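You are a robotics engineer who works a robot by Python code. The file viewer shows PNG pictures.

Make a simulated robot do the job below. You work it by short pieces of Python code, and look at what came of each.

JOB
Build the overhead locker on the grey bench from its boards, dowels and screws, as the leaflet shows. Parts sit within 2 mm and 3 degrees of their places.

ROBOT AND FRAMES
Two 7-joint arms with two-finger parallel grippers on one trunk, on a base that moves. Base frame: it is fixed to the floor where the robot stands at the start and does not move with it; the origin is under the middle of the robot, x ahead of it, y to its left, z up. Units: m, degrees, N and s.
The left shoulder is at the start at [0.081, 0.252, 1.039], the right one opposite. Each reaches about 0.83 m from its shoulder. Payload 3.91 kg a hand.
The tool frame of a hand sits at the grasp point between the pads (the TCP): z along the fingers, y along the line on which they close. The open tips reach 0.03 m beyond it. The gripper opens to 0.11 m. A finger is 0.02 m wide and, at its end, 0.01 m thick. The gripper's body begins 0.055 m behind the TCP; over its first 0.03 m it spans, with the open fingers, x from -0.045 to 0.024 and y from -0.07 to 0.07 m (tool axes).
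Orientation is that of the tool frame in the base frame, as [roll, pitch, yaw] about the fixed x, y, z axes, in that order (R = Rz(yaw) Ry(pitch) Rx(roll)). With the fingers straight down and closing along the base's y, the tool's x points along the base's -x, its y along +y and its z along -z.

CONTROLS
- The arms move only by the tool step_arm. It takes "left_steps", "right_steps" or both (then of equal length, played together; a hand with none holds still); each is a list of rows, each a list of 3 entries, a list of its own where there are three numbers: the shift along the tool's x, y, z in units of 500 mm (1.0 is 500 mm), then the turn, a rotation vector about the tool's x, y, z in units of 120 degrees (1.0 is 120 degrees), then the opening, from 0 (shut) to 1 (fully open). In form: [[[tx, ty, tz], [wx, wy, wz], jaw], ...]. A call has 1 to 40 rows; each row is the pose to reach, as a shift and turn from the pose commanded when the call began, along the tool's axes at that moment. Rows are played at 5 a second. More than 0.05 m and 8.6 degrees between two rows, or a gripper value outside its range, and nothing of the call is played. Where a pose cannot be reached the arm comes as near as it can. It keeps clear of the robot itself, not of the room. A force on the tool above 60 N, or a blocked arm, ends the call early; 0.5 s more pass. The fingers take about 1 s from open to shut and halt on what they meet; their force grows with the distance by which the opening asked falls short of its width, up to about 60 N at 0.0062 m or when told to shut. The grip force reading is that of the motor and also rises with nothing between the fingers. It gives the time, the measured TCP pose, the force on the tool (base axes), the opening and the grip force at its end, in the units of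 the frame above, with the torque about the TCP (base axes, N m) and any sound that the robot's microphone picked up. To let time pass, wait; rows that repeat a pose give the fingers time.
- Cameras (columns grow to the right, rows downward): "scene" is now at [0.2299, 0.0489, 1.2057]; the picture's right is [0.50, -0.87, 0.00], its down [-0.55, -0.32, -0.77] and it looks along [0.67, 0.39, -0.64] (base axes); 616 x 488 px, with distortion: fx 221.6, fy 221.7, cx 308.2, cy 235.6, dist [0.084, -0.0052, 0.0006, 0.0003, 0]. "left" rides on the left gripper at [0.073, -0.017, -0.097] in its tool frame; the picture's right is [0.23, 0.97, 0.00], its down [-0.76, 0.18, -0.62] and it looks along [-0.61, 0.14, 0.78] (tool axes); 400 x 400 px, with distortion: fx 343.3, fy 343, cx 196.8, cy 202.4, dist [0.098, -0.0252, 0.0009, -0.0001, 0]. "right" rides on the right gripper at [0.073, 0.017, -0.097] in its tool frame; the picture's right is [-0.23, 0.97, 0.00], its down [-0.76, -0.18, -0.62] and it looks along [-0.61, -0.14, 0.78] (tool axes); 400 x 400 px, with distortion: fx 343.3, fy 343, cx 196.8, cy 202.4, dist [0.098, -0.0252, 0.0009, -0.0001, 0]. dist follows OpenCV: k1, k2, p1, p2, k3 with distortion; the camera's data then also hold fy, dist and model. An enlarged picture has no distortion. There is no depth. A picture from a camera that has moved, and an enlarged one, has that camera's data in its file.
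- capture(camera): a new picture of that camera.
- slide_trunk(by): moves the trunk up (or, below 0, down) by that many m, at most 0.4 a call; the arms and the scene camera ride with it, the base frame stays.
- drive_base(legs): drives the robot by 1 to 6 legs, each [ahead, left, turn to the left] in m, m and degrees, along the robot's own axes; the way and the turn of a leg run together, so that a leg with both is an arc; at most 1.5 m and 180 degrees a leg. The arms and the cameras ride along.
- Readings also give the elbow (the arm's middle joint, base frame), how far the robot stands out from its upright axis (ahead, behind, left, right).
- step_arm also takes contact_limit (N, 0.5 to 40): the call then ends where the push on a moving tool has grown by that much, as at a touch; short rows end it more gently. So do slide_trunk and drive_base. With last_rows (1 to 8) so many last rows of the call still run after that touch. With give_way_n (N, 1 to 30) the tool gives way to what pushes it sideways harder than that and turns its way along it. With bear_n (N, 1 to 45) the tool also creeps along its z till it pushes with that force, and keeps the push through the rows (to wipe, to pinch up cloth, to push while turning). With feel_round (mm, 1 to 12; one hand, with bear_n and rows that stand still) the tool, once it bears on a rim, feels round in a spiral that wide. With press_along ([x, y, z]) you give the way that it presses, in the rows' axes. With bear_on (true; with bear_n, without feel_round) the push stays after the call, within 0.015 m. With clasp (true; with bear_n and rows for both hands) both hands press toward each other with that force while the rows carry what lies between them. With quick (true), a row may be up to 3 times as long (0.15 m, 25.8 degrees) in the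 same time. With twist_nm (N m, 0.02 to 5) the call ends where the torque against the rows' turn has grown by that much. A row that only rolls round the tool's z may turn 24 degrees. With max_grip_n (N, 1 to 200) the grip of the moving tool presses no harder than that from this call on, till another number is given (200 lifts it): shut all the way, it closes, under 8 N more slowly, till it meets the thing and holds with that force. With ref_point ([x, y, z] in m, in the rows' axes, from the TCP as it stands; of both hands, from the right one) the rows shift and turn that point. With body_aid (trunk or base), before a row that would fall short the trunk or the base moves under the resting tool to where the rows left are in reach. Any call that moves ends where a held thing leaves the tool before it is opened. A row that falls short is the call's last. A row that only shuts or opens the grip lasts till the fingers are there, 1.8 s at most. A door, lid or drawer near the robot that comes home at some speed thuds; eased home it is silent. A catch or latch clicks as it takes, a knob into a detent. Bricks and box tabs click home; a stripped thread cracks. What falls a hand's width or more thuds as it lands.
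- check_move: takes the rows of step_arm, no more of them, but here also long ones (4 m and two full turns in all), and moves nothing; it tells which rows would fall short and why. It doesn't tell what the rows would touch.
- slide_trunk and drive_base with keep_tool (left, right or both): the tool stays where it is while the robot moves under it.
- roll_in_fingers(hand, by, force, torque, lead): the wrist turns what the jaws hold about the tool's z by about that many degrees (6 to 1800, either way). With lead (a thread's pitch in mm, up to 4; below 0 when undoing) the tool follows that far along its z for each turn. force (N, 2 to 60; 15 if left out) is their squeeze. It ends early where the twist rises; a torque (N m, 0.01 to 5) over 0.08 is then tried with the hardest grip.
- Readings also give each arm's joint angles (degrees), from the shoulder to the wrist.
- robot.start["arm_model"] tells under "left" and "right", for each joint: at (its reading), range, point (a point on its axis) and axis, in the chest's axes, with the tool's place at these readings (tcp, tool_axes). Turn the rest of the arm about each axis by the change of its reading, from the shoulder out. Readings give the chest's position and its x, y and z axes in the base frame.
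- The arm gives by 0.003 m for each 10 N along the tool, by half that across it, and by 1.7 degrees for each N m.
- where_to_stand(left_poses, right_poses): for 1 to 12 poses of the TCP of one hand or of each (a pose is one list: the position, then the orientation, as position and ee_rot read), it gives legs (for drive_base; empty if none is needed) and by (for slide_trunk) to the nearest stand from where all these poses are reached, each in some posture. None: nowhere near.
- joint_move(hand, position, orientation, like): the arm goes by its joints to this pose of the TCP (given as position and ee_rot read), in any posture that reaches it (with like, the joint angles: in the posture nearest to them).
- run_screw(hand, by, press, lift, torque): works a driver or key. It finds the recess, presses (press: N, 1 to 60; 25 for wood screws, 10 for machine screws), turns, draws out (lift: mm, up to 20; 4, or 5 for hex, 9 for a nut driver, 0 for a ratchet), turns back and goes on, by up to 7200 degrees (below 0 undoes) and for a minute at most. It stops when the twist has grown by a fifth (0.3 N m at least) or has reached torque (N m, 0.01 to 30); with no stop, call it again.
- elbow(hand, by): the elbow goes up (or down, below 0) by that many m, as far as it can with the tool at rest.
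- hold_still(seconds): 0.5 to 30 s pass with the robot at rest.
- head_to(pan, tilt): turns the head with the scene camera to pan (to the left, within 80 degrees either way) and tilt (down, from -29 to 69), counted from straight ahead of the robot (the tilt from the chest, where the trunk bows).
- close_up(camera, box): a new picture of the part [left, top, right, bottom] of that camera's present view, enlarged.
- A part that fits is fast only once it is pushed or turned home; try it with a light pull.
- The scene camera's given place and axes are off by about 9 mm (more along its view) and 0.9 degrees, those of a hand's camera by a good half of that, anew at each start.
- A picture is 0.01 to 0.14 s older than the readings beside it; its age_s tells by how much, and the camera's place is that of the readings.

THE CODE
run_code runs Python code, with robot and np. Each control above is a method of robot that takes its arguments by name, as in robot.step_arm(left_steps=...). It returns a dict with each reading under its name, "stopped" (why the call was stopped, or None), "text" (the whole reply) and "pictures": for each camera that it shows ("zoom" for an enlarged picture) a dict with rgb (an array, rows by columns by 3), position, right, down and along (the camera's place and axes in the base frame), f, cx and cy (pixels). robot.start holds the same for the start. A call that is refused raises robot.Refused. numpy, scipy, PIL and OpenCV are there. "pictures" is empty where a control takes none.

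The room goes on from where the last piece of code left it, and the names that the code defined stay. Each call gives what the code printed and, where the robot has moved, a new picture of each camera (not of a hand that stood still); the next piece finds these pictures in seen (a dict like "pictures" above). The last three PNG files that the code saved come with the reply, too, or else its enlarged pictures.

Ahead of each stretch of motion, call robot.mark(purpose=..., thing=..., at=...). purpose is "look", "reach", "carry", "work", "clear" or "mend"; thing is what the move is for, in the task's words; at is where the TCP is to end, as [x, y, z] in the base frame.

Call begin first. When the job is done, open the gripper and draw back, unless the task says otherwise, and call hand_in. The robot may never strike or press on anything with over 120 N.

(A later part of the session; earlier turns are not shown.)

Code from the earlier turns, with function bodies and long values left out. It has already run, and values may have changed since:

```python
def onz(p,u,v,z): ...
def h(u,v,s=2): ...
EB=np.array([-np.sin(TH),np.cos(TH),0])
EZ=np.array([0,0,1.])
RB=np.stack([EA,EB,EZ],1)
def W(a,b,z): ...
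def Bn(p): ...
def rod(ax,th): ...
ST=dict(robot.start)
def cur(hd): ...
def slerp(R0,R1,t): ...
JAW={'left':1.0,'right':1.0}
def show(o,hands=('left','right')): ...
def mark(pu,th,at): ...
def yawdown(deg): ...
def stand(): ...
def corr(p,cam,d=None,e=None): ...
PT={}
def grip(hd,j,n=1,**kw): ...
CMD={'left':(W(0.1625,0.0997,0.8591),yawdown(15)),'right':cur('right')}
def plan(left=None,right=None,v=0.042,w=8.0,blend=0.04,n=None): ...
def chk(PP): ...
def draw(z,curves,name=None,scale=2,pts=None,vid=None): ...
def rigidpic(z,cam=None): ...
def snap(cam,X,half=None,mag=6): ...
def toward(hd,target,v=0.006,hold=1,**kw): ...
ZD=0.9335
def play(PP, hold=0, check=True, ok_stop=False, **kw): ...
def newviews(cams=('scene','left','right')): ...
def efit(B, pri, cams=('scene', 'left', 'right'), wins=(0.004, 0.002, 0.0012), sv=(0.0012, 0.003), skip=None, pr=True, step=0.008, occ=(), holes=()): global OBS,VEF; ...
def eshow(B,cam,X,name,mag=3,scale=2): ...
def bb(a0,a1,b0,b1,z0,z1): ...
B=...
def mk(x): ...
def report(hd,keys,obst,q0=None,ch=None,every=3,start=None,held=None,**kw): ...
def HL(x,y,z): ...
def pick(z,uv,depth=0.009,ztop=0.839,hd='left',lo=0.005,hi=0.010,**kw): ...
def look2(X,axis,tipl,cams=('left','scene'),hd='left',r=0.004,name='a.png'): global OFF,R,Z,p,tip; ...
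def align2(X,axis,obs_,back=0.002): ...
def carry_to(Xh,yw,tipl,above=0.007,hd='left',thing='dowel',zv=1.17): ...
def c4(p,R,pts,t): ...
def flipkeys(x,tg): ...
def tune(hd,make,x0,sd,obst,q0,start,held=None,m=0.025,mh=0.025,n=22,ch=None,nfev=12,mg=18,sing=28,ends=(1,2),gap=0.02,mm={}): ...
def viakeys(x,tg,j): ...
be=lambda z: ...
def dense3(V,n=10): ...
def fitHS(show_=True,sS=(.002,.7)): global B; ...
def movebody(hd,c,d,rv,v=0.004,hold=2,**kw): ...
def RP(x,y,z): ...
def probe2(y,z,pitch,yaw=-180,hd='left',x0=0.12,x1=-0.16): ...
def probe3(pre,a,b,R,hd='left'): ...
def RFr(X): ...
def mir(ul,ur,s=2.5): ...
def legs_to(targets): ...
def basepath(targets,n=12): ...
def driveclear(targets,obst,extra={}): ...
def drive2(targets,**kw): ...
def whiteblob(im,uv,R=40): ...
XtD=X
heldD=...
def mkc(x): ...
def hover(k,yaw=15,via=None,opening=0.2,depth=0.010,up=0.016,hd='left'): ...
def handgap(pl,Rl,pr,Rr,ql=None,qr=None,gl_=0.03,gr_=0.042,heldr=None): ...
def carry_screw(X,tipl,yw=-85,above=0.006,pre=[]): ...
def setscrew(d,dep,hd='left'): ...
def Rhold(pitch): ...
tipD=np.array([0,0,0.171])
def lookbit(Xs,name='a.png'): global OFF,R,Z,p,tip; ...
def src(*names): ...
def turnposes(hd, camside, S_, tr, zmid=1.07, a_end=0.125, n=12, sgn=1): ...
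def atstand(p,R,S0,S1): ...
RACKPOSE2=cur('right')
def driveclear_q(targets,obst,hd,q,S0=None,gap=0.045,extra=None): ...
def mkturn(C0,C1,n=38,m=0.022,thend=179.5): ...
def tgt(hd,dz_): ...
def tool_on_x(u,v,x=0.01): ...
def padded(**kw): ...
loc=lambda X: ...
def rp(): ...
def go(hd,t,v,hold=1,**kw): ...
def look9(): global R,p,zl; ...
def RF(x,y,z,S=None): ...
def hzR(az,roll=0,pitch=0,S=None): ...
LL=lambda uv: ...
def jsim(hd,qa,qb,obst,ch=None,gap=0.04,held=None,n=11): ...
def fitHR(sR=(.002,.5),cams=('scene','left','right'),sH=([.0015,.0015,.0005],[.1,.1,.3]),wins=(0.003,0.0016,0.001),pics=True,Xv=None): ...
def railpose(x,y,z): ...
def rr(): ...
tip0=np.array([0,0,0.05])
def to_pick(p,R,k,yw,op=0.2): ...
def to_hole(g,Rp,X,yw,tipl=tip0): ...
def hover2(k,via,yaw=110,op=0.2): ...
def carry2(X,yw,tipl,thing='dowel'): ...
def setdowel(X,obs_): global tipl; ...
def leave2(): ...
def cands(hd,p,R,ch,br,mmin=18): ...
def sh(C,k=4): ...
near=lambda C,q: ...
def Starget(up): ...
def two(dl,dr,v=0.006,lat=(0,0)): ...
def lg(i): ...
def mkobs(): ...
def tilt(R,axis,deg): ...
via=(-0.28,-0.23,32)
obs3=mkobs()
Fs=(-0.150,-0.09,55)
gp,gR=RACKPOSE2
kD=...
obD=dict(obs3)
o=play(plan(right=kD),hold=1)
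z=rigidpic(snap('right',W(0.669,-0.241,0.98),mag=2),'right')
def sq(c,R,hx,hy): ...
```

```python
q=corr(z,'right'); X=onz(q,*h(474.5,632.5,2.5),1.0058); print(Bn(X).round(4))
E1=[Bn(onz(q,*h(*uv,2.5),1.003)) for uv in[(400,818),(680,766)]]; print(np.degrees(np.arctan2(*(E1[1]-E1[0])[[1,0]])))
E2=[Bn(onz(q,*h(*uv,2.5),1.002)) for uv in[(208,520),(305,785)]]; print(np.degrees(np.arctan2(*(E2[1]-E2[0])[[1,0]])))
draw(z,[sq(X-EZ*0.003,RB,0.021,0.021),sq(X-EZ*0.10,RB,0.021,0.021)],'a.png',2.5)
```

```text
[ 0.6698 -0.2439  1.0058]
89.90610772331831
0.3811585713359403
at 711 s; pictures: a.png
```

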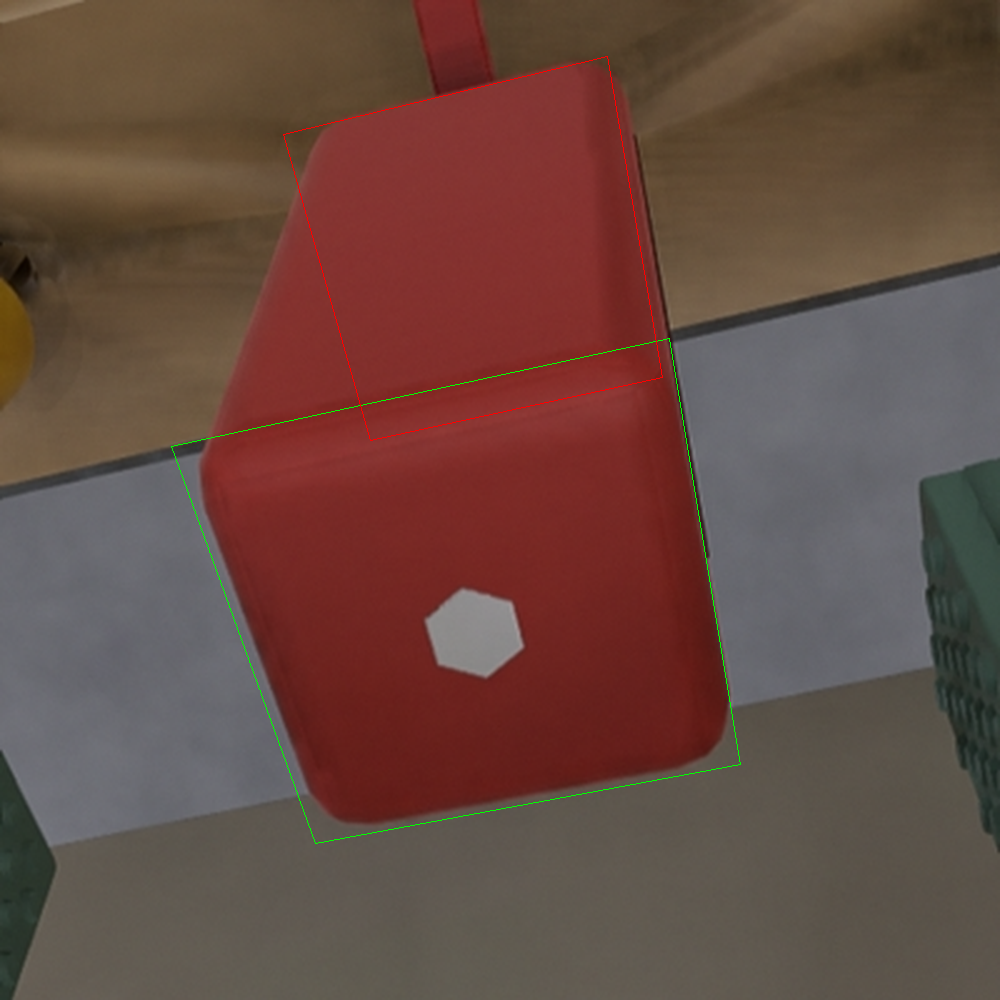

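```python
gT=W(0.6697,-0.2432,0.9592); gRR=rod(EZ,np.radians(-0.3))@gR
o=play(plan(right=[(gT+EB*0.0012,gRR,0.58)],v=0.022),hold=1)
e=(gT-cur('right')[0]); print((e@RB*1e3).round(1))
if np.linalg.norm(e[:2])>0.0018: toward('right',gT)
o=grip('right',0,max_grip_n=200)
```

```text
t 713.0 stopped: None
right B [ 0.6705 -0.2435  0.9605] rpyB [ 179.6    0.3 -179.5] F [-0.1  0.5  0.1] T [0.   0.04 0.03] gap 0.064 gf 0.0 q [78.0, 77.2, -85.7, 42.8, -81.0, 75.5, -160.5] elb [ 0.378 -0.318  1.221]
right joints allow a turn about the tool's z of: [330.0, -10.0]|stops so far: 1, the hardest at 118 N
 err mm [ 0.8 -1.5  1.3] deg [-0.2 -0.1  0.2]
[-0.8  0.3 -1.3]
t 714.1 stopped: None
right B [ 0.6705 -0.2432  0.9604] rpyB [ 179.2    0.4 -179.5] F [-0.3  0.9 -1.3] T [ 0.06 -0.02  0.01] gap 0.0418 gf 59.9 q [77.9, 77.3, -85.6, 43.0, -80.6, 75.3, -160.6] elb [ 0.377 -0.32   1.221]
right joints allow a turn about the tool's z of: [330.0, -10.0]|stops so far: 1, the hardest at 118 N
at 714 s; pictures: scene, right
```

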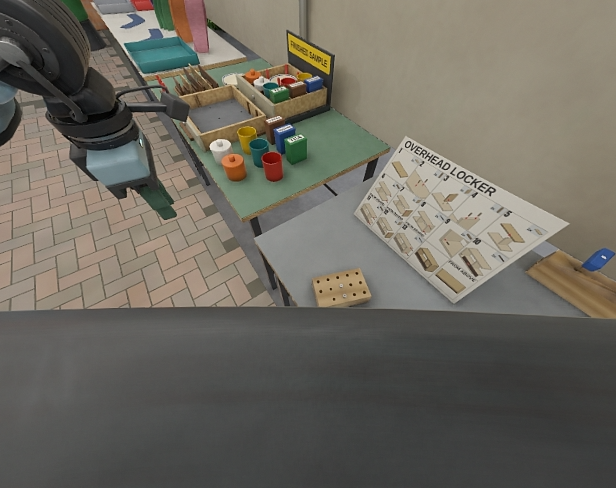

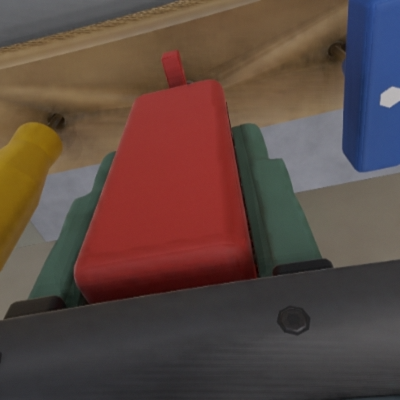

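```python
RACKPOSE3=(cur('right')[0].copy(),CMD['right'][1].copy()); RACKCMD3=CMD['right']
p0,R0=CMD['right']; CAR=(RF(0.375,-0.25,1.378),yawdown(-55+stand()[2]))
kC=[(p0+EZ*0.10,R0,0,0.02),(W(0.638,-0.175,1.157),R0,0,0.08),(W(0.459,-0.025,1.32),R0,0,0.12),CAR+(0,)]
Q=report('right',kC,obD,held=heldD,every=4); PP=plan(right=kC); print(chk(PP))
Sw2=(-0.265,-0.42,0); via2=(-0.29,-0.24,32)
driveclear_q([via2,Sw2],obs3,'right',Q[-1],extra=heldD)
driveclear_q([via2,Sw2],obs3,'left',ST['left_joint angles'])
```

```text
0 [79, 78, -85, 43, -82, 77, -160] elb [0.38, -0.32, 1.22] tcp [0.67, -0.24, 0.97] 
   4 [97, 81, -79, 55, -95, 97, -151] elb [0.37, -0.34, 1.26] tcp [0.65, -0.21, 1.11] 
   8 [108, 78, -73, 76, -95, 115, -128] elb [0.38, -0.32, 1.28] tcp [0.57, -0.12, 1.22] 
   12 [144, 68, -108, 88, -74, 115, -104] elb [0.37, -0.3, 1.36] tcp [0.46, -0.03, 1.3] 
   16 [147, 53, -104, 95, -59, 112, -81] elb [0.35, -0.23, 1.42] tcp [0.33, 0.05, 1.36] 
   19 [148, 44, -102, 94, -53, 110, -72] elb [0.33, -0.2, 1.45] tcp [0.27, 0.08, 1.38] 
rows 20 margin 0.0 maxstep 18.0 maxerr 0.0 {'p5': (0.055, 0), 'rack': (-0.041, 0), 'held-bench': (0.013, 0), 'held-leaf': (0.056, 11), 'held-rack': (-0.03, 0)}
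every row is in reach
{'p0': (0.062, [-0.19, -0.14, 47.73]), 'p2': (0.066, [-0.27, -0.3, 21.33]), 'p4': (0.069, [-0.19, -0.14, 47.73]), 'p5': (0.043, [-0.27, -0.3, 21.33])}
{}
at 714 s; pictures: scene
```

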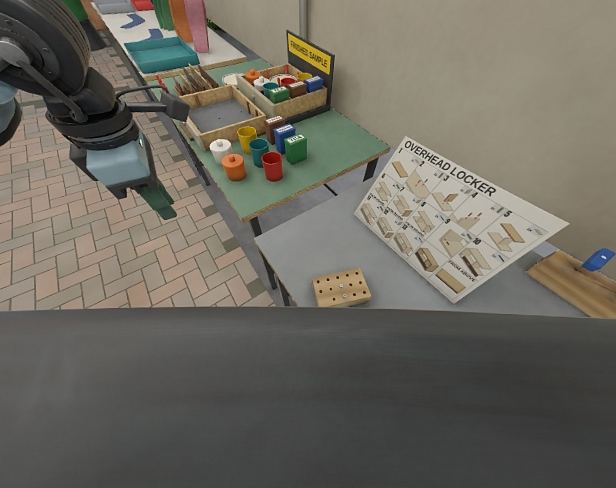

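```python
def chain(hd,segs):
    old=CMD[hd],JAW[hd]; out=[]
    for keys,v in segs:
        P=plan(**{hd:keys},v=v)[hd]; out+=P; CMD[hd]=P[-1][:2]; JAW[hd]=P[-1][2]
    CMD[hd],JAW[hd]=old; return out
P=chain('right',[([(p0+EZ*0.07,R0,0)],0.022),(kC,0.036)])
robot.mark(purpose='carry',thing='electric driver',at=CAR[0].round(3).tolist())
print(len(P)); o=play({'right':P}); show(o,('right',))
driveclear([via2,Sw2],obs3,{'driver':cur('right')[0]+heldD@cur('right')[1].T})
```

```text
27
t 719.9 stopped: None
right B [0.2645 0.0799 1.378 ] rpyB [-180.     0.2 -179.5] F [ 0.4 -0.7 -3.5] T [ 0.02 -0.01 -0.02] gap 0.0418 gf 59.9 q [146.5, 44.3, -100.3, 94.2, -53.6, 110.6, -71.3] elb [ 0.333 -0.195  1.442]
right joints allow a turn about the tool's z of: [250.0, -100.0]|stops so far: 1, the hardest at 118 N
 err mm [-1.5 -0.3  0. ] deg [ 0.  -0.2 -0.1]
t 719.9 stopped: None
right B [0.2645 0.0799 1.378 ] rpyB [-180.     0.2 -179.5] F [ 0.4 -0.7 -3.5] T [ 0.02 -0.01 -0.02] gap 0.0418 gf 59.9 q [146.5, 44.3, -100.3, 94.2, -53.6, 110.6, -71.3] elb [ 0.333 -0.195  1.442]
right joints allow a turn about the tool's z of: [250.0, -100.0]|stops so far: 1, the hardest at 118 N
{('body', 'bench'): (0.038, [-0.16, -0.1, 53.63]), ('right', 'p0'): (0.062, [-0.2, -0.16, 45.77]), ('right', 'p4'): (0.069, [-0.19, -0.14, 47.73]), ('right', 'p5'): (0.049, [-0.2, -0.16, 45.77]), ('driver', 'p2'): (0.066, [-0.27, -0.3, 21.33]), ('driver', 'p4'): (0.086, [-0.27, -0.28, 24.0]), ('driver', 'p5'): (0.043, [-0.27, -0.3, 21.33])}
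at 720 s; pictures: scene, right
```

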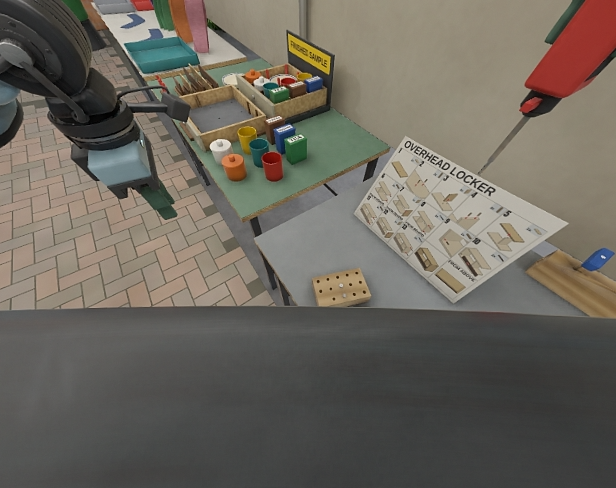

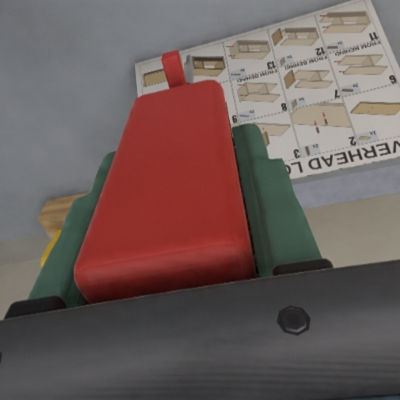

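```python
robot.mark(purpose='carry',thing='electric driver',at=RF(0.375,-0.25,1.378,Sw2).round(3).tolist())
o=drive2([via2,Sw2]); show(o)
newviews()
Bx=efit({'H':B['H']},{'H':([.004,.004,.0005],[.1,.1,.6])},wins=(0.006,0.003,0.0016,0.001)); B.update(Bx)
eshow(Bx,'scene',HL(0,0.15,0.077),'a.png',2.6,2)
```

```text
legs [[-0.206, -0.014, -23.6], [-0.026, -0.182, -32.0]] None
stand [-0.2706 -0.4204  0.1   ] trunk [-0.508, 0.006] chestB [-0.2799 -0.4196  1.2593] pitch 8.5 out [0.432, 0.28, 0.582, 0.535] head [0.0, 54.9]
t 723.6 stopped: None
left B [ 0.086  -0.174   1.1684] rpyB [179.8  -0.2 -63.1] F [0.8 0.3 0. ] T [-0.03 -0.   -0.01] gap 0.0222 gf 0.1 q [109.2, 56.9, -82.8, 122.7, -76.0, 100.1, 4.6] elb [-0.054  0.092  1.298]
right B [ 0.1036 -0.6725  1.3791] rpyB [-180.     0.3  124.6] F [ 0.8 -0.4 -3.6] T [0.02 0.01 0.02] gap 0.0418 gf 60.0 q [146.5, 44.4, -100.3, 94.2, -53.6, 110.6, -71.4] elb [-0.082 -0.882  1.443]
stops so far: 1, the hardest at 118 N
H moved [ 0.1 -0.3 -0. ] [0.02 0.02 0.04] -> [ 0.0512 -0.4419  0.9694] [89.98  0.08 88.24] sd [1.56 1.45 0.48]
n {'scene': 212, 'left': 0, 'right': 0} med res mm 0.118 grow 0.02 {'scene': ([-0.0, 0.0, 0.1], [-0.07, -0.05, -0.0]), 'left': ([0.0, 0.0, 0.0], [0.0, 0.0, 0.0]), 'right': ([0.0, 0.0, 0.0], [0.0, 0.0, 0.0])}
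at 724 s; pictures: scene, right, left, a.png
```

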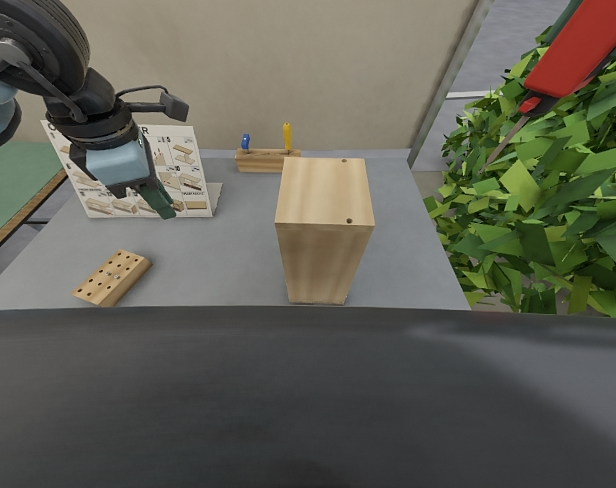

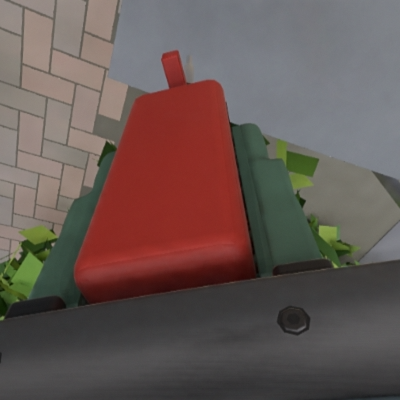

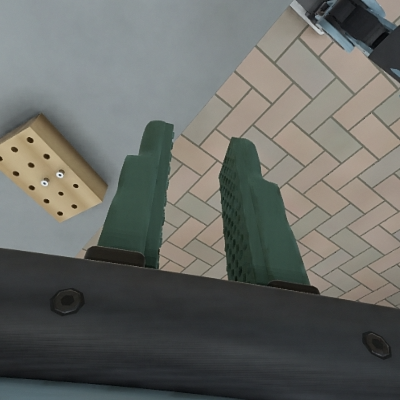

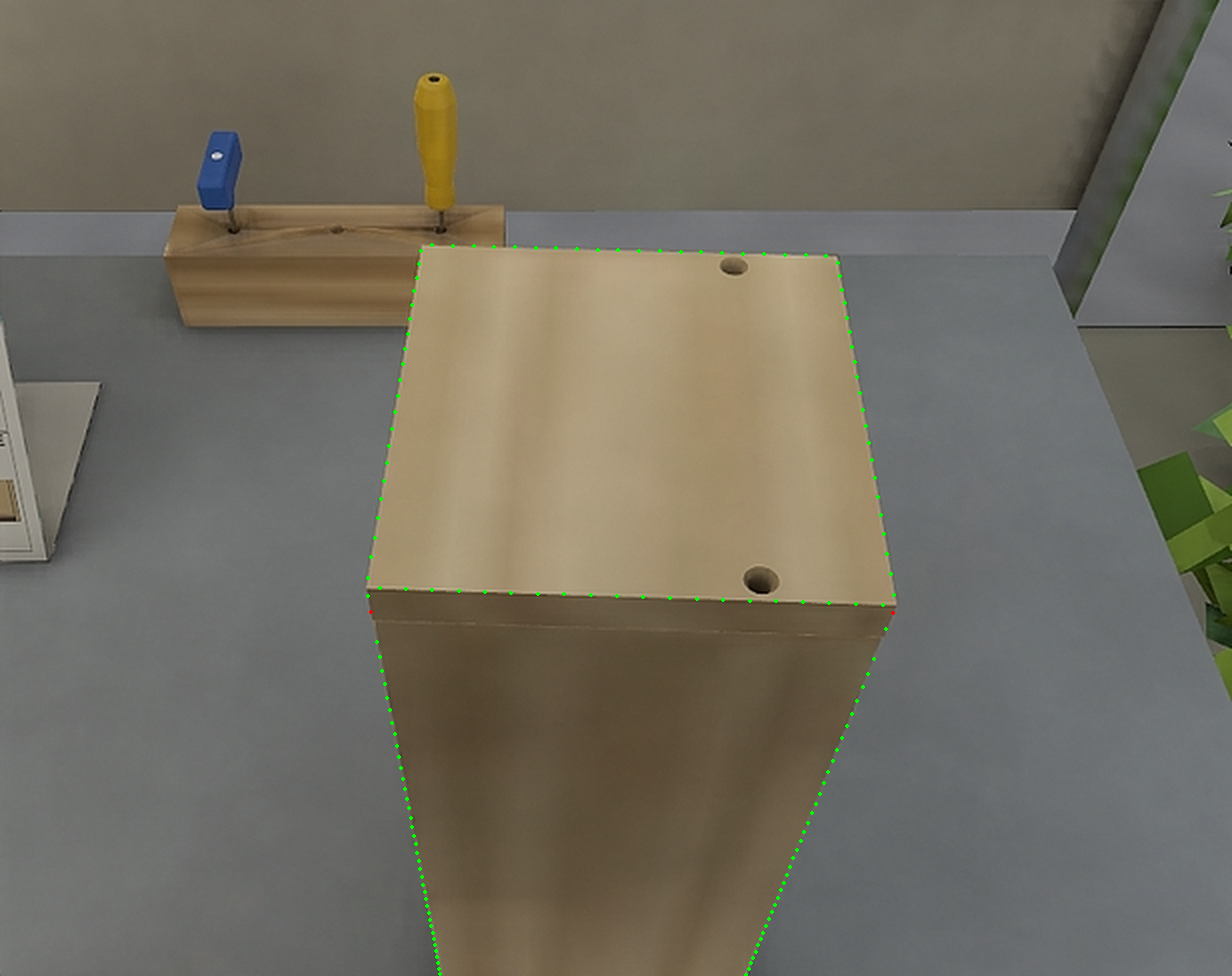

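```python
obs3=mkobs(); obs3['hedge']=bb(-0.4,0.8,-1.3,-1.05,0,1.35)
XS={'far':HL(-0.04,0.1903,0.154),'near':HL(-0.04,0.1903,0)}; print({k:Bn(v).round(4) for k,v in XS.items()})
def to_hole(g,Rp,X,yw,tipl=tip0):
    Ri=yawdown(yw); tg=X+EZ*0.007-Ri@tipl
    return [(g+EZ*0.075,Rp,0,0.03),(W(0.5*(Bn(tg)[0]+0.11),-0.17,1.225),slerp(Rp,Ri,0.55),0,0.1),(tg+EZ*0.03+EB*0.14,Ri,0,0.05),(tg+EZ*0.016,Ri,0,0.012),(tg,Ri,0)]
tl=np.array([0,0,0.068]); hS=np.array([[0,0,0.068],[0,0,0.045]])
g=PT['S22']+EZ*0.02
q0=report('left',[(W(0.1,0.02,1.03),yawdown(112),0.2,0.1),(g+EZ*0.06,yawdown(110),0.2,0.035),(g,yawdown(110),0.2)],obs3,every=0)[-1]; print(q0.round())
for k in XS:
    for yw in(95,110,125):
        ks=to_hole(g,yawdown(110),XS[k],yw,tl); Q=report('left',ks,obs3,q0=q0,start=(g,yawdown(110),0),held=hS,every=0)
        print(k,yw,Q[-1].round(),handgap(*ks[-1][:2],*cur('right'),Q[-1],ST['right_joint angles'],0.01,heldr=heldD))
```

```text
{'far': array([ 0.2038, -0.4863,  1.1598]), 'near': array([ 0.0499, -0.4816,  1.1597])}
rows 14 margin 15.0 maxstep 7.0 maxerr 0.0 {'bench': (0.044, 13), 'block': (-0.017, 13)}
[  78.   75. -102.   86.  -94.   58.  -57.]
rows 22 margin 9.0 maxstep 7.0 maxerr 0.0 {'p2': (0.059, 21), 'p5': (0.043, 21), 'bench': (0.052, 0), 'block': (-0.009, 0), 'held-p2': (0.023, 21), 'held-p5': (0.007, 21), 'held-bench': (0.016, 0), 'held-block': (-0.022, 0)}
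far 95 [115.  -5. -84.  59. -78. 102. -19.] 0.091
rows 22 margin 9.0 maxstep 7.0 maxerr 0.0 {'p2': (0.059, 21), 'p5': (0.043, 21), 'bench': (0.052, 0), 'block': (-0.009, 0), 'held-p2': (0.023, 21), 'held-p5': (0.007, 21), 'held-bench': (0.016, 0), 'held-block': (-0.022, 0)}
far 110 [115.  -5. -85.  59. -77. 102.  -4.] 0.091
rows 22 margin 9.0 maxstep 7.0 maxerr 0.0 {'p2': (0.059, 21), 'p5': (0.043, 21), 'bench': (0.052, 0), 'block': (-0.009, 0), 'held-p2': (0.023, 21), 'held-p5': (0.007, 21), 'held-bench': (0.016, 0), 'held-block': (-0.022, 0)}
far 125 [116.  -5. -85.  59. -77. 102.  11.] 0.091
rows 22 margin 10.0 maxstep 7.0 maxerr 0.0 {'p0': (0.059, 21), 'p5': (0.043, 21), 'bench': (0.052, 0), 'block': (-0.009, 0), 'held-p0': (0.023, 21), 'held-p4': (0.05, 17), 'held-p5': (0.007, 21), 'held-bench': (0.016, 0), 'held-block': (-0.022, 0)}
near 95 [120.   4. -82.  96. -68.  96.  10.] 0.041
rows 22 margin 10.0 maxstep 7.0 maxerr 0.0 {'p0': (0.059, 21), 'p5': (0.043, 21), 'bench': (0.052, 0), 'block': (-0.009, 0), 'held-p0': (0.023, 21), 'held-p4': (0.05, 17), 'held-p5': (0.007, 21), 'held-bench': (0.016, 0), 'held-block': (-0.022, 0)}
near 110 [120.   4. -83.  96. -68.  96.  25.] 0.041
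rows 22 margin 10.0 maxstep 7.0 maxerr 0.0 {'p0': (0.059, 21), 'p5': (0.043, 21), 'bench': (0.052, 0), 'block': (-0.009, 0), 'held-p0': (0.023, 21), 'held-p4': (0.05, 17), 'held-p5': (0.007, 21), 'held-bench': (0.016, 0), 'held-block': (-0.022, 0)}
near 125 [121.   4. -83.  96. -67.  95.  40.] 0.041
at 724 s; pictures: none, as the robot has not moved
```

```python
g,z=hover2('S22',[(W(0.1,0.02,1.03),yawdown(112),0.2,0.1)])
```

```text
t 726.5 stopped: None
left B [0.1022 0.1195 0.8707] rpyB [-179.9    0.   -69.9] F [0.5 0.1 0.3] T [ 0.02 -0.01 -0.02] gap 0.0222 gf 0.1 q [80.1, 77.4, -101.6, 88.7, -93.9, 60.0, -56.8] elb [-0.161  0.148  1.215]
left joints allow a turn about the tool's z of: [110.0, -230.0]|stops so far: 1, the hardest at 118 N
 err mm [-1.5 -0.2  0. ] deg [ 0.03 -0.09  0.1 ]
at 727 s; pictures: scene, left, a.png
```

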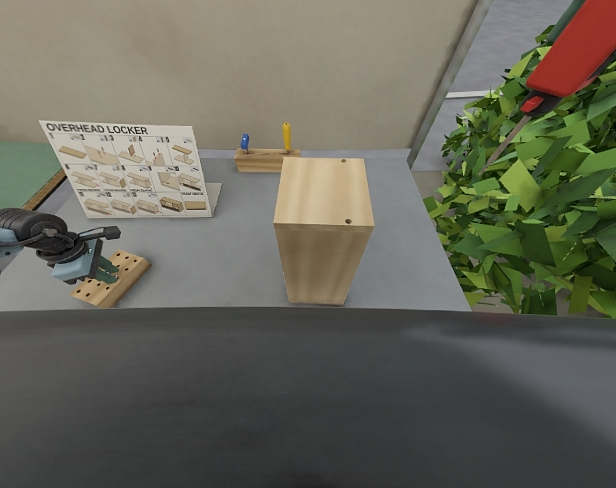

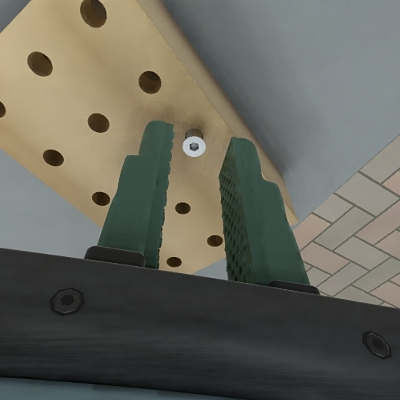

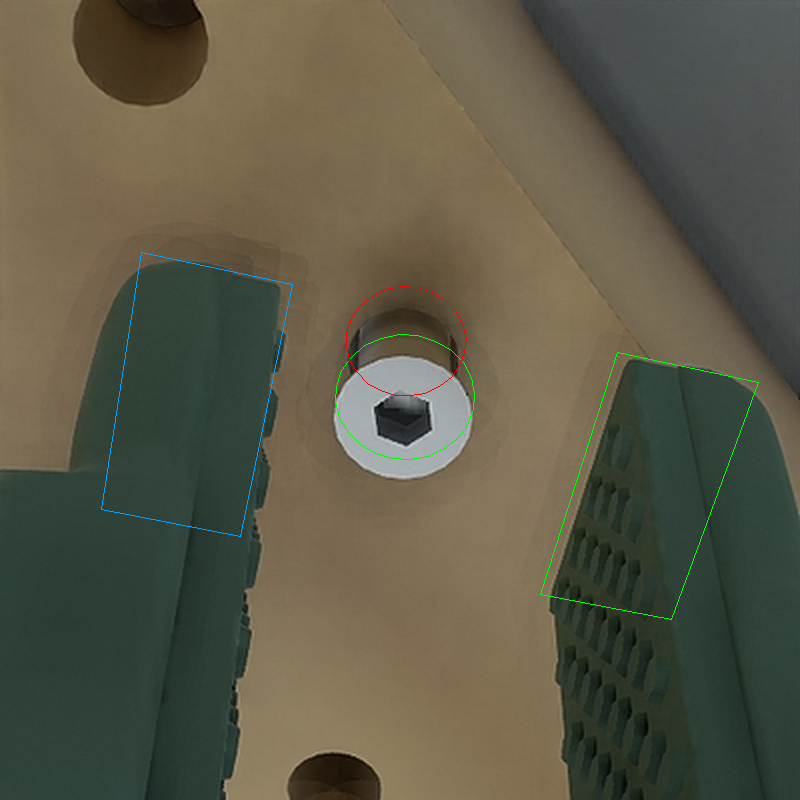

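```python
t=pick(z,(403.5,417),depth=0.0065,ztop=0.8345,lo=0.007,hi=0.011,max_grip_n=35)
tipl=t+np.array([0,0,0.047]); X=XS['far']
o=carry2(X,100,tipl,'screw'); look2(X,[0,0,-1],tipl,r=0.0025)
```

```text
top at [0.1029 0.1212 0.8345]
t 727.9 stopped: None
left B [0.1035 0.1217 0.8576] rpyB [-179.9    0.   -69.9] F [-0.1  0.5 -0.7] T [ 0.02  0.04 -0.02] gap 0.0222 gf 0.1 q [78.6, 76.4, -101.9, 86.9, -93.6, 58.1, -57.4] elb [-0.155  0.15   1.211]
left joints allow a turn about the tool's z of: [110.0, -230.0]|stops so far: 1, the hardest at 118 N
 err mm [-0.8  0.2 -0.4] deg [ 0.03 -0.09  0.1 ]
   left over [-0.6 -0.5  0.4]
t 729.0 stopped: None
left B [0.1029 0.1215 0.8576] rpyB [-179.9    0.   -69.9] F [0.  0.  0.1] T [-0.02  0.03 -0.01] gap 0.0086 gf 40.8 q [78.6, 76.4, -101.8, 87.1, -93.7, 58.1, -57.3] elb [-0.155  0.15   1.211]
left joints allow a turn about the tool's z of: [110.0, -230.0]|stops so far: 1, the hardest at 118 N
top in tool [0.0003 0.     0.0231]
t 734.0 stopped: None
left B [ 0.2028 -0.4871  1.2379] rpyB [-179.8    0.1  -79.8] F [-0.5 -0.5 -0.9] T [-0.   -0.02  0.  ] gap 0.0086 gf 40.8 q [119.1, -4.3, -89.6, 59.3, -72.0, 99.3, -14.5] elb [ 0.05  -0.228  1.369]
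left joints allow a turn about the tool's z of: [150.0, -200.0]|stops so far: 1, the hardest at 118 N
 err mm [-1.  -1.1  1. ] deg [ 0.13 -0.18  0.2 ]
at 734 s; pictures: scene, left, a.png
```

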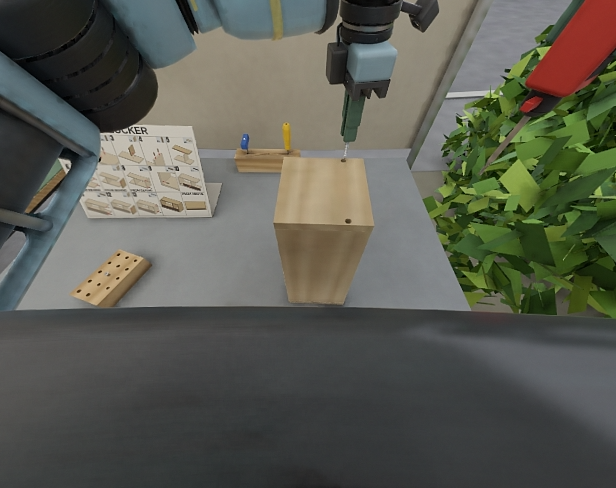

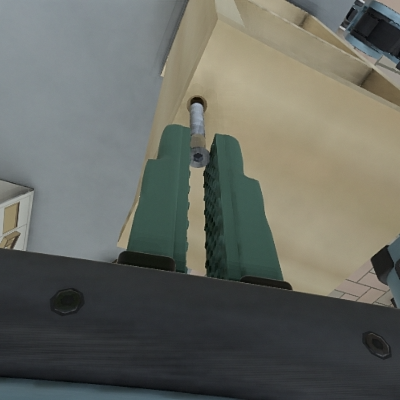

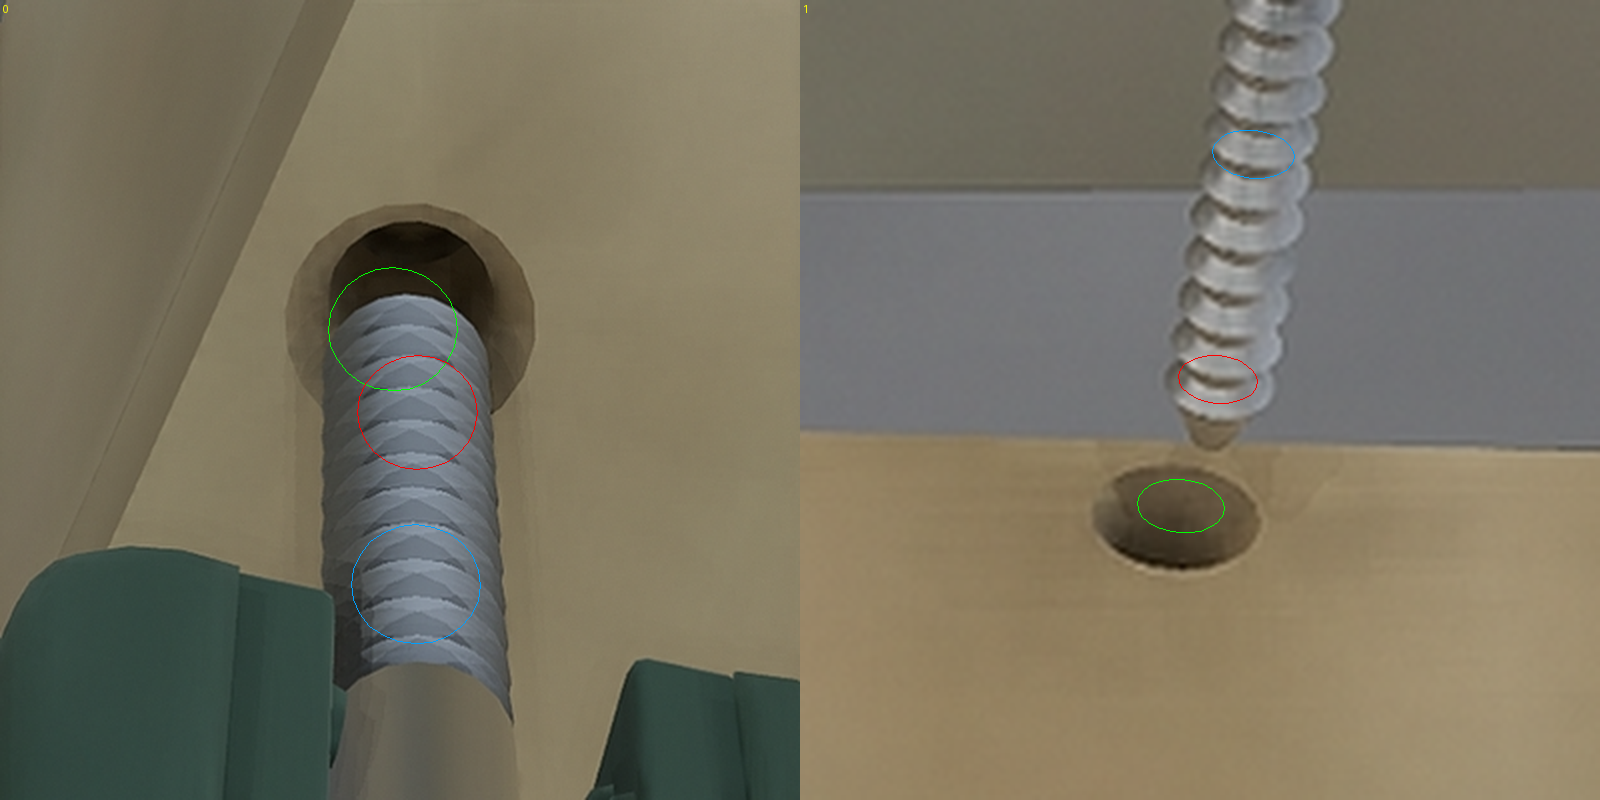

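```python
d,dep=align2(X,[0,0,-1],{'left':((411,323),(406,373)),'scene':((1177,518),(1218,390))})
o=setscrew(d,dep); show(o,('left',))
```

```text
left [-0.93  1.78  0.  ]
  scene [0.64 1.22 0.  ]
lateral [-0.81  1.49  0.  ] to mouth 8.0
t 735.1 stopped: None
left B [ 0.2011 -0.4869  1.2298] rpyB [-179.8    0.1  -79.8] F [-0.5 -0.2 -0.1] T [0.   0.   0.02] gap 0.0086 gf 40.9 q [118.4, -3.6, -89.9, 61.1, -72.3, 98.4, -13.6] elb [ 0.053 -0.221  1.366]
left joints allow a turn about the tool's z of: [160.0, -190.0]|stops so far: 1, the hardest at 118 N
 err mm [-1.5 -1.9  1.5] deg [ 0.13 -0.18  0.2 ]
at mouth [-0.9 -1.2  1.9]
t 737.1 stopped: stopped in row 8 (left hand): the force on the tool changed by as much as was asked; the commanded pose now lies on the row's line, as far along as the tool got
left B [ 0.2027 -0.4864  1.2128] rpyB [-179.8    0.1  -79.8] F [ 1.1 -0.6  0.2] T [-0.03 -0.03  0.  ] gap 0.0086 gf 41.1 q [117.1, -2.9, -90.6, 62.8, -73.2, 96.9, -12.9] elb [ 0.057 -0.217  1.358]
left joints allow a turn about the tool's z of: [160.0, -190.0]|stops so far: 1, the hardest at 118 N|stopped in row 8 (left hand): the force on the tool changed by as much as was asked; the commanded pose now lies on the row's line, as far along as the tool got
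 err mm [-0.4 -2.2  8.5] deg [ 0.13 -0.18  0.2 ]
in [  0.7  -0.8 -15.1]
t 737.1 stopped: stopped in row 8 (left hand): the force on the tool changed by as much as was asked; the commanded pose now lies on the row's line, as far along as the tool got
left B [ 0.2027 -0.4864  1.2128] rpyB [-179.8    0.1  -79.8] F [ 1.1 -0.6  0.2] T [-0.03 -0.03  0.  ] gap 0.0086 gf 41.1 q [117.1, -2.9, -90.6, 62.8, -73.2, 96.9, -12.9] elb [ 0.057 -0.217  1.358]
left joints allow a turn about the tool's z of: [160.0, -190.0]|stops so far: 1, the hardest at 118 N|stopped in row 8 (left hand): the force on the tool changed by as much as was asked; the commanded pose now lies on the row's line, as far along as the tool got
at 737 s; pictures: scene, left
```

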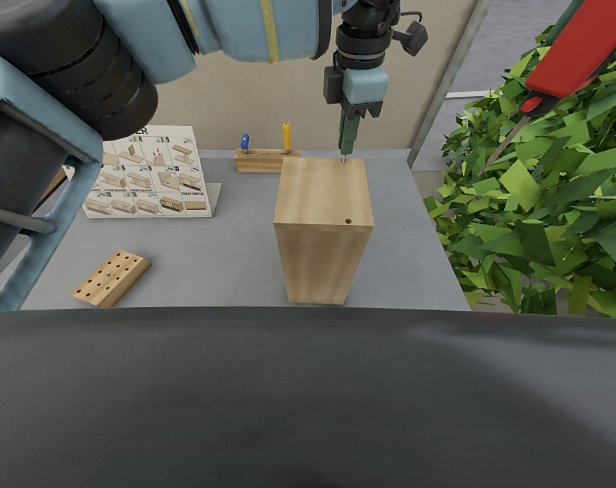

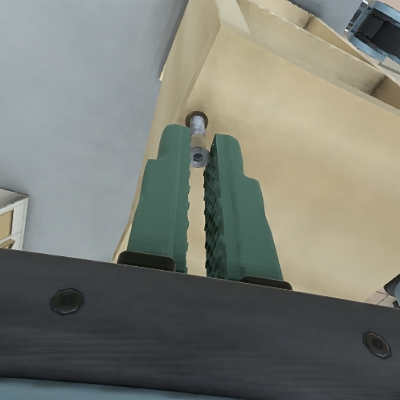

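```python
print((CMD['left'][0]-cur('left')[0])@RB*1e3)
assert np.linalg.norm(CMD['left'][0]-cur('left')[0])<0.004
mark('clear','screw',cur('left')[0]+EZ*0.03)
o=grip('left',0.2); assert not o['stopped']
p,R=CMD['left']
g,z=hover2('S12',[(p+EZ*0.03,R,0.2,0.012),(p+EZ*0.03+EB*0.15,R,0.2,0.05),(W(0.15,-0.15,1.19),slerp(R,yawdown(110),0.5),0.2,0.1)])
```

```text
[0. 0. 0.]
t 737.8 stopped: None
left B [ 0.2021 -0.4831  1.2139] rpyB [-179.8    0.1  -79.8] F [-0.3  0.6  0.7] T [-0.01 -0.01  0.  ] gap 0.0217 gf 0.1 q [117.0, -2.8, -90.6, 63.1, -73.2, 96.9, -12.9] elb [ 0.055 -0.217  1.358]
left joints allow a turn about the tool's z of: [160.0, -190.0]|stops so far: 1, the hardest at 118 N
t 742.5 stopped: None
left B [0.1156 0.1505 0.8699] rpyB [179.8   0.  -70.3] F [ 0.3 -0.7 -0.1] T [0.01 0.03 0.03] gap 0.0217 gf 0.0 q [82.7, 75.0, -105.4, 79.7, -88.5, 59.3, -65.3] elb [-0.152  0.142  1.22 ]
left joints allow a turn about the tool's z of: [100.0, -230.0]|stops so far: 1, the hardest at 118 N
 err mm [1.4 2.1 0. ] deg [-0.07  0.19 -0.3 ]
at 742 s; pictures: scene, left, a.png
```

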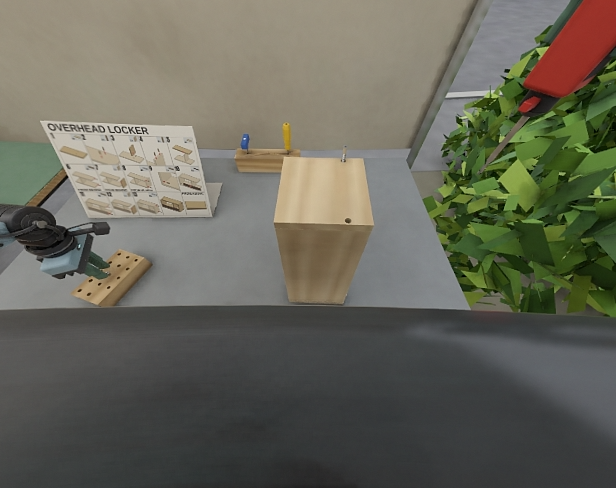

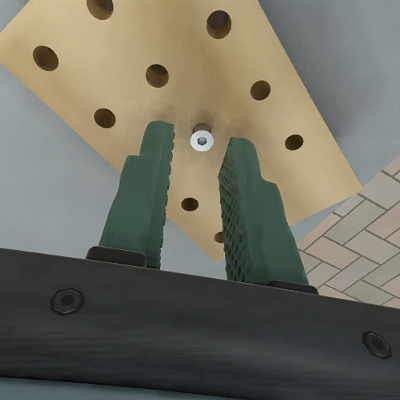

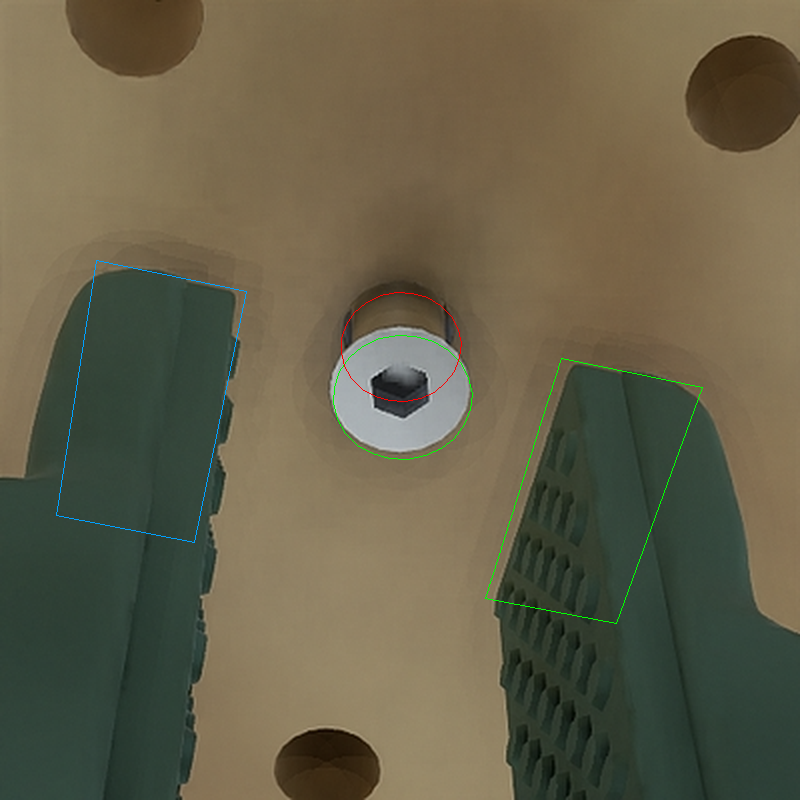

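```python
t=pick(z,(400.5,390),depth=0.0065,ztop=0.8345,lo=0.007,hi=0.011,max_grip_n=35)
tipl=t+np.array([0,0,0.047]); X=XS['near']
o=carry2(X,105,tipl,'screw'); look2(X,[0,0,-1],tipl,r=0.0025)
```

```text
top at [0.1149 0.1477 0.8345]
t 743.6 stopped: None
left B [0.1131 0.1501 0.8607] rpyB [179.9   0.  -70.3] F [0.3 0.  0.3] T [ 0.   -0.01  0.02] gap 0.0217 gf 0.1 q [85.3, 74.3, -110.2, 79.6, -87.5, 56.8, -64.8] elb [-0.146  0.146  1.218]
left joints allow a turn about the tool's z of: [100.0, -230.0]|stops so far: 1, the hardest at 118 N
 err mm [-0.3  4.5  2.7] deg [-0.03  0.09 -0.3 ]
   left over [ 1.7 -2.4 -2.7]
t 744.8 stopped: None
left B [0.1133 0.15   0.8606] rpyB [179.9   0.  -70.3] F [-0.8 -0.4  0.3] T [-0.04  0.03  0.02] gap 0.0089 gf 40.9 q [85.3, 74.2, -110.1, 79.6, -87.5, 56.8, -64.8] elb [-0.146  0.146  1.218]
left joints allow a turn about the tool's z of: [100.0, -230.0]|stops so far: 1, the hardest at 118 N
top in tool [0.0027 0.     0.0261]
t 750.0 stopped: None
left B [ 0.0481 -0.4777  1.2406] rpyB [179.8  -0.1 -75.3] F [-0.6  0.2 -0.8] T [ 0.01  0.   -0.02] gap 0.009 gf 32.1 q [125.2, 5.1, -86.6, 96.8, -62.8, 92.0, 18.0] elb [ 0.04  -0.17   1.406]
left joints allow a turn about the tool's z of: [190.0, -160.0]|stops so far: 1, the hardest at 118 N
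 err mm [-1.1  1.2  0.8] deg [-0.15  0.17 -0.3 ]
at 750 s; pictures: scene, left, a.png
```

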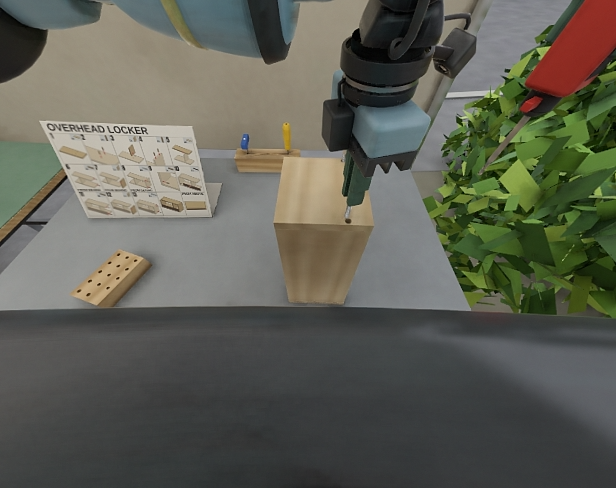

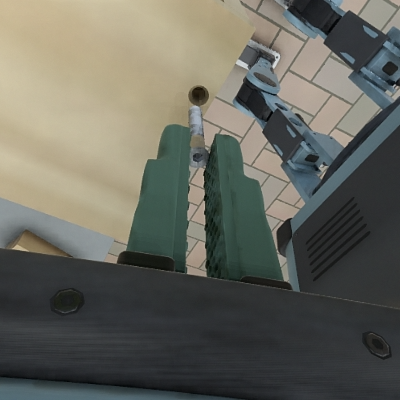

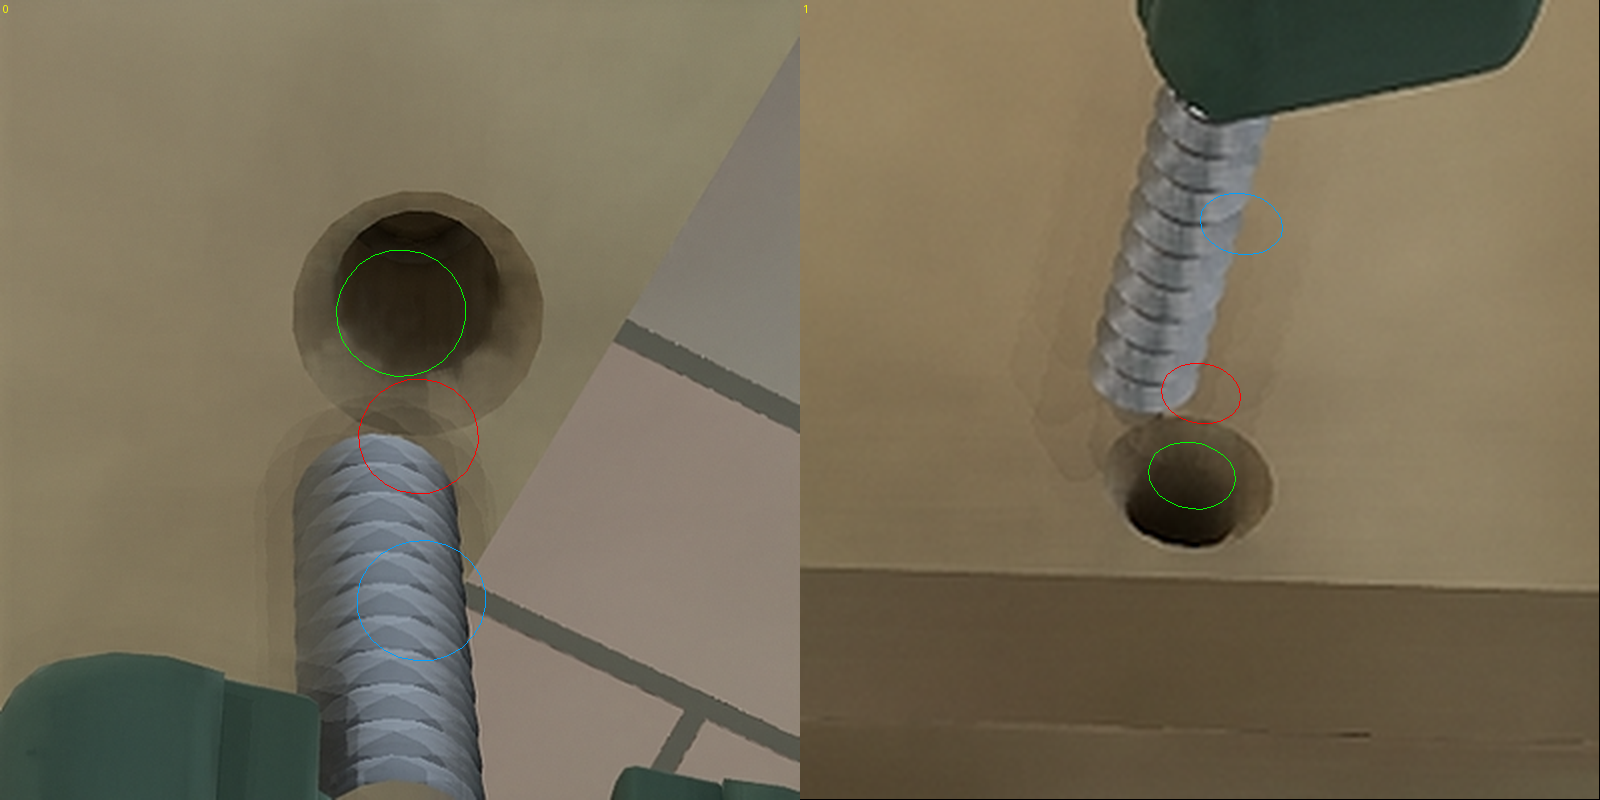

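```python
tipl=np.array([0.0003,0,0.0705]); look2(X,[0,0,-1],tipl,r=0.0033)
```

```text
at 750 s; pictures: a.png
```

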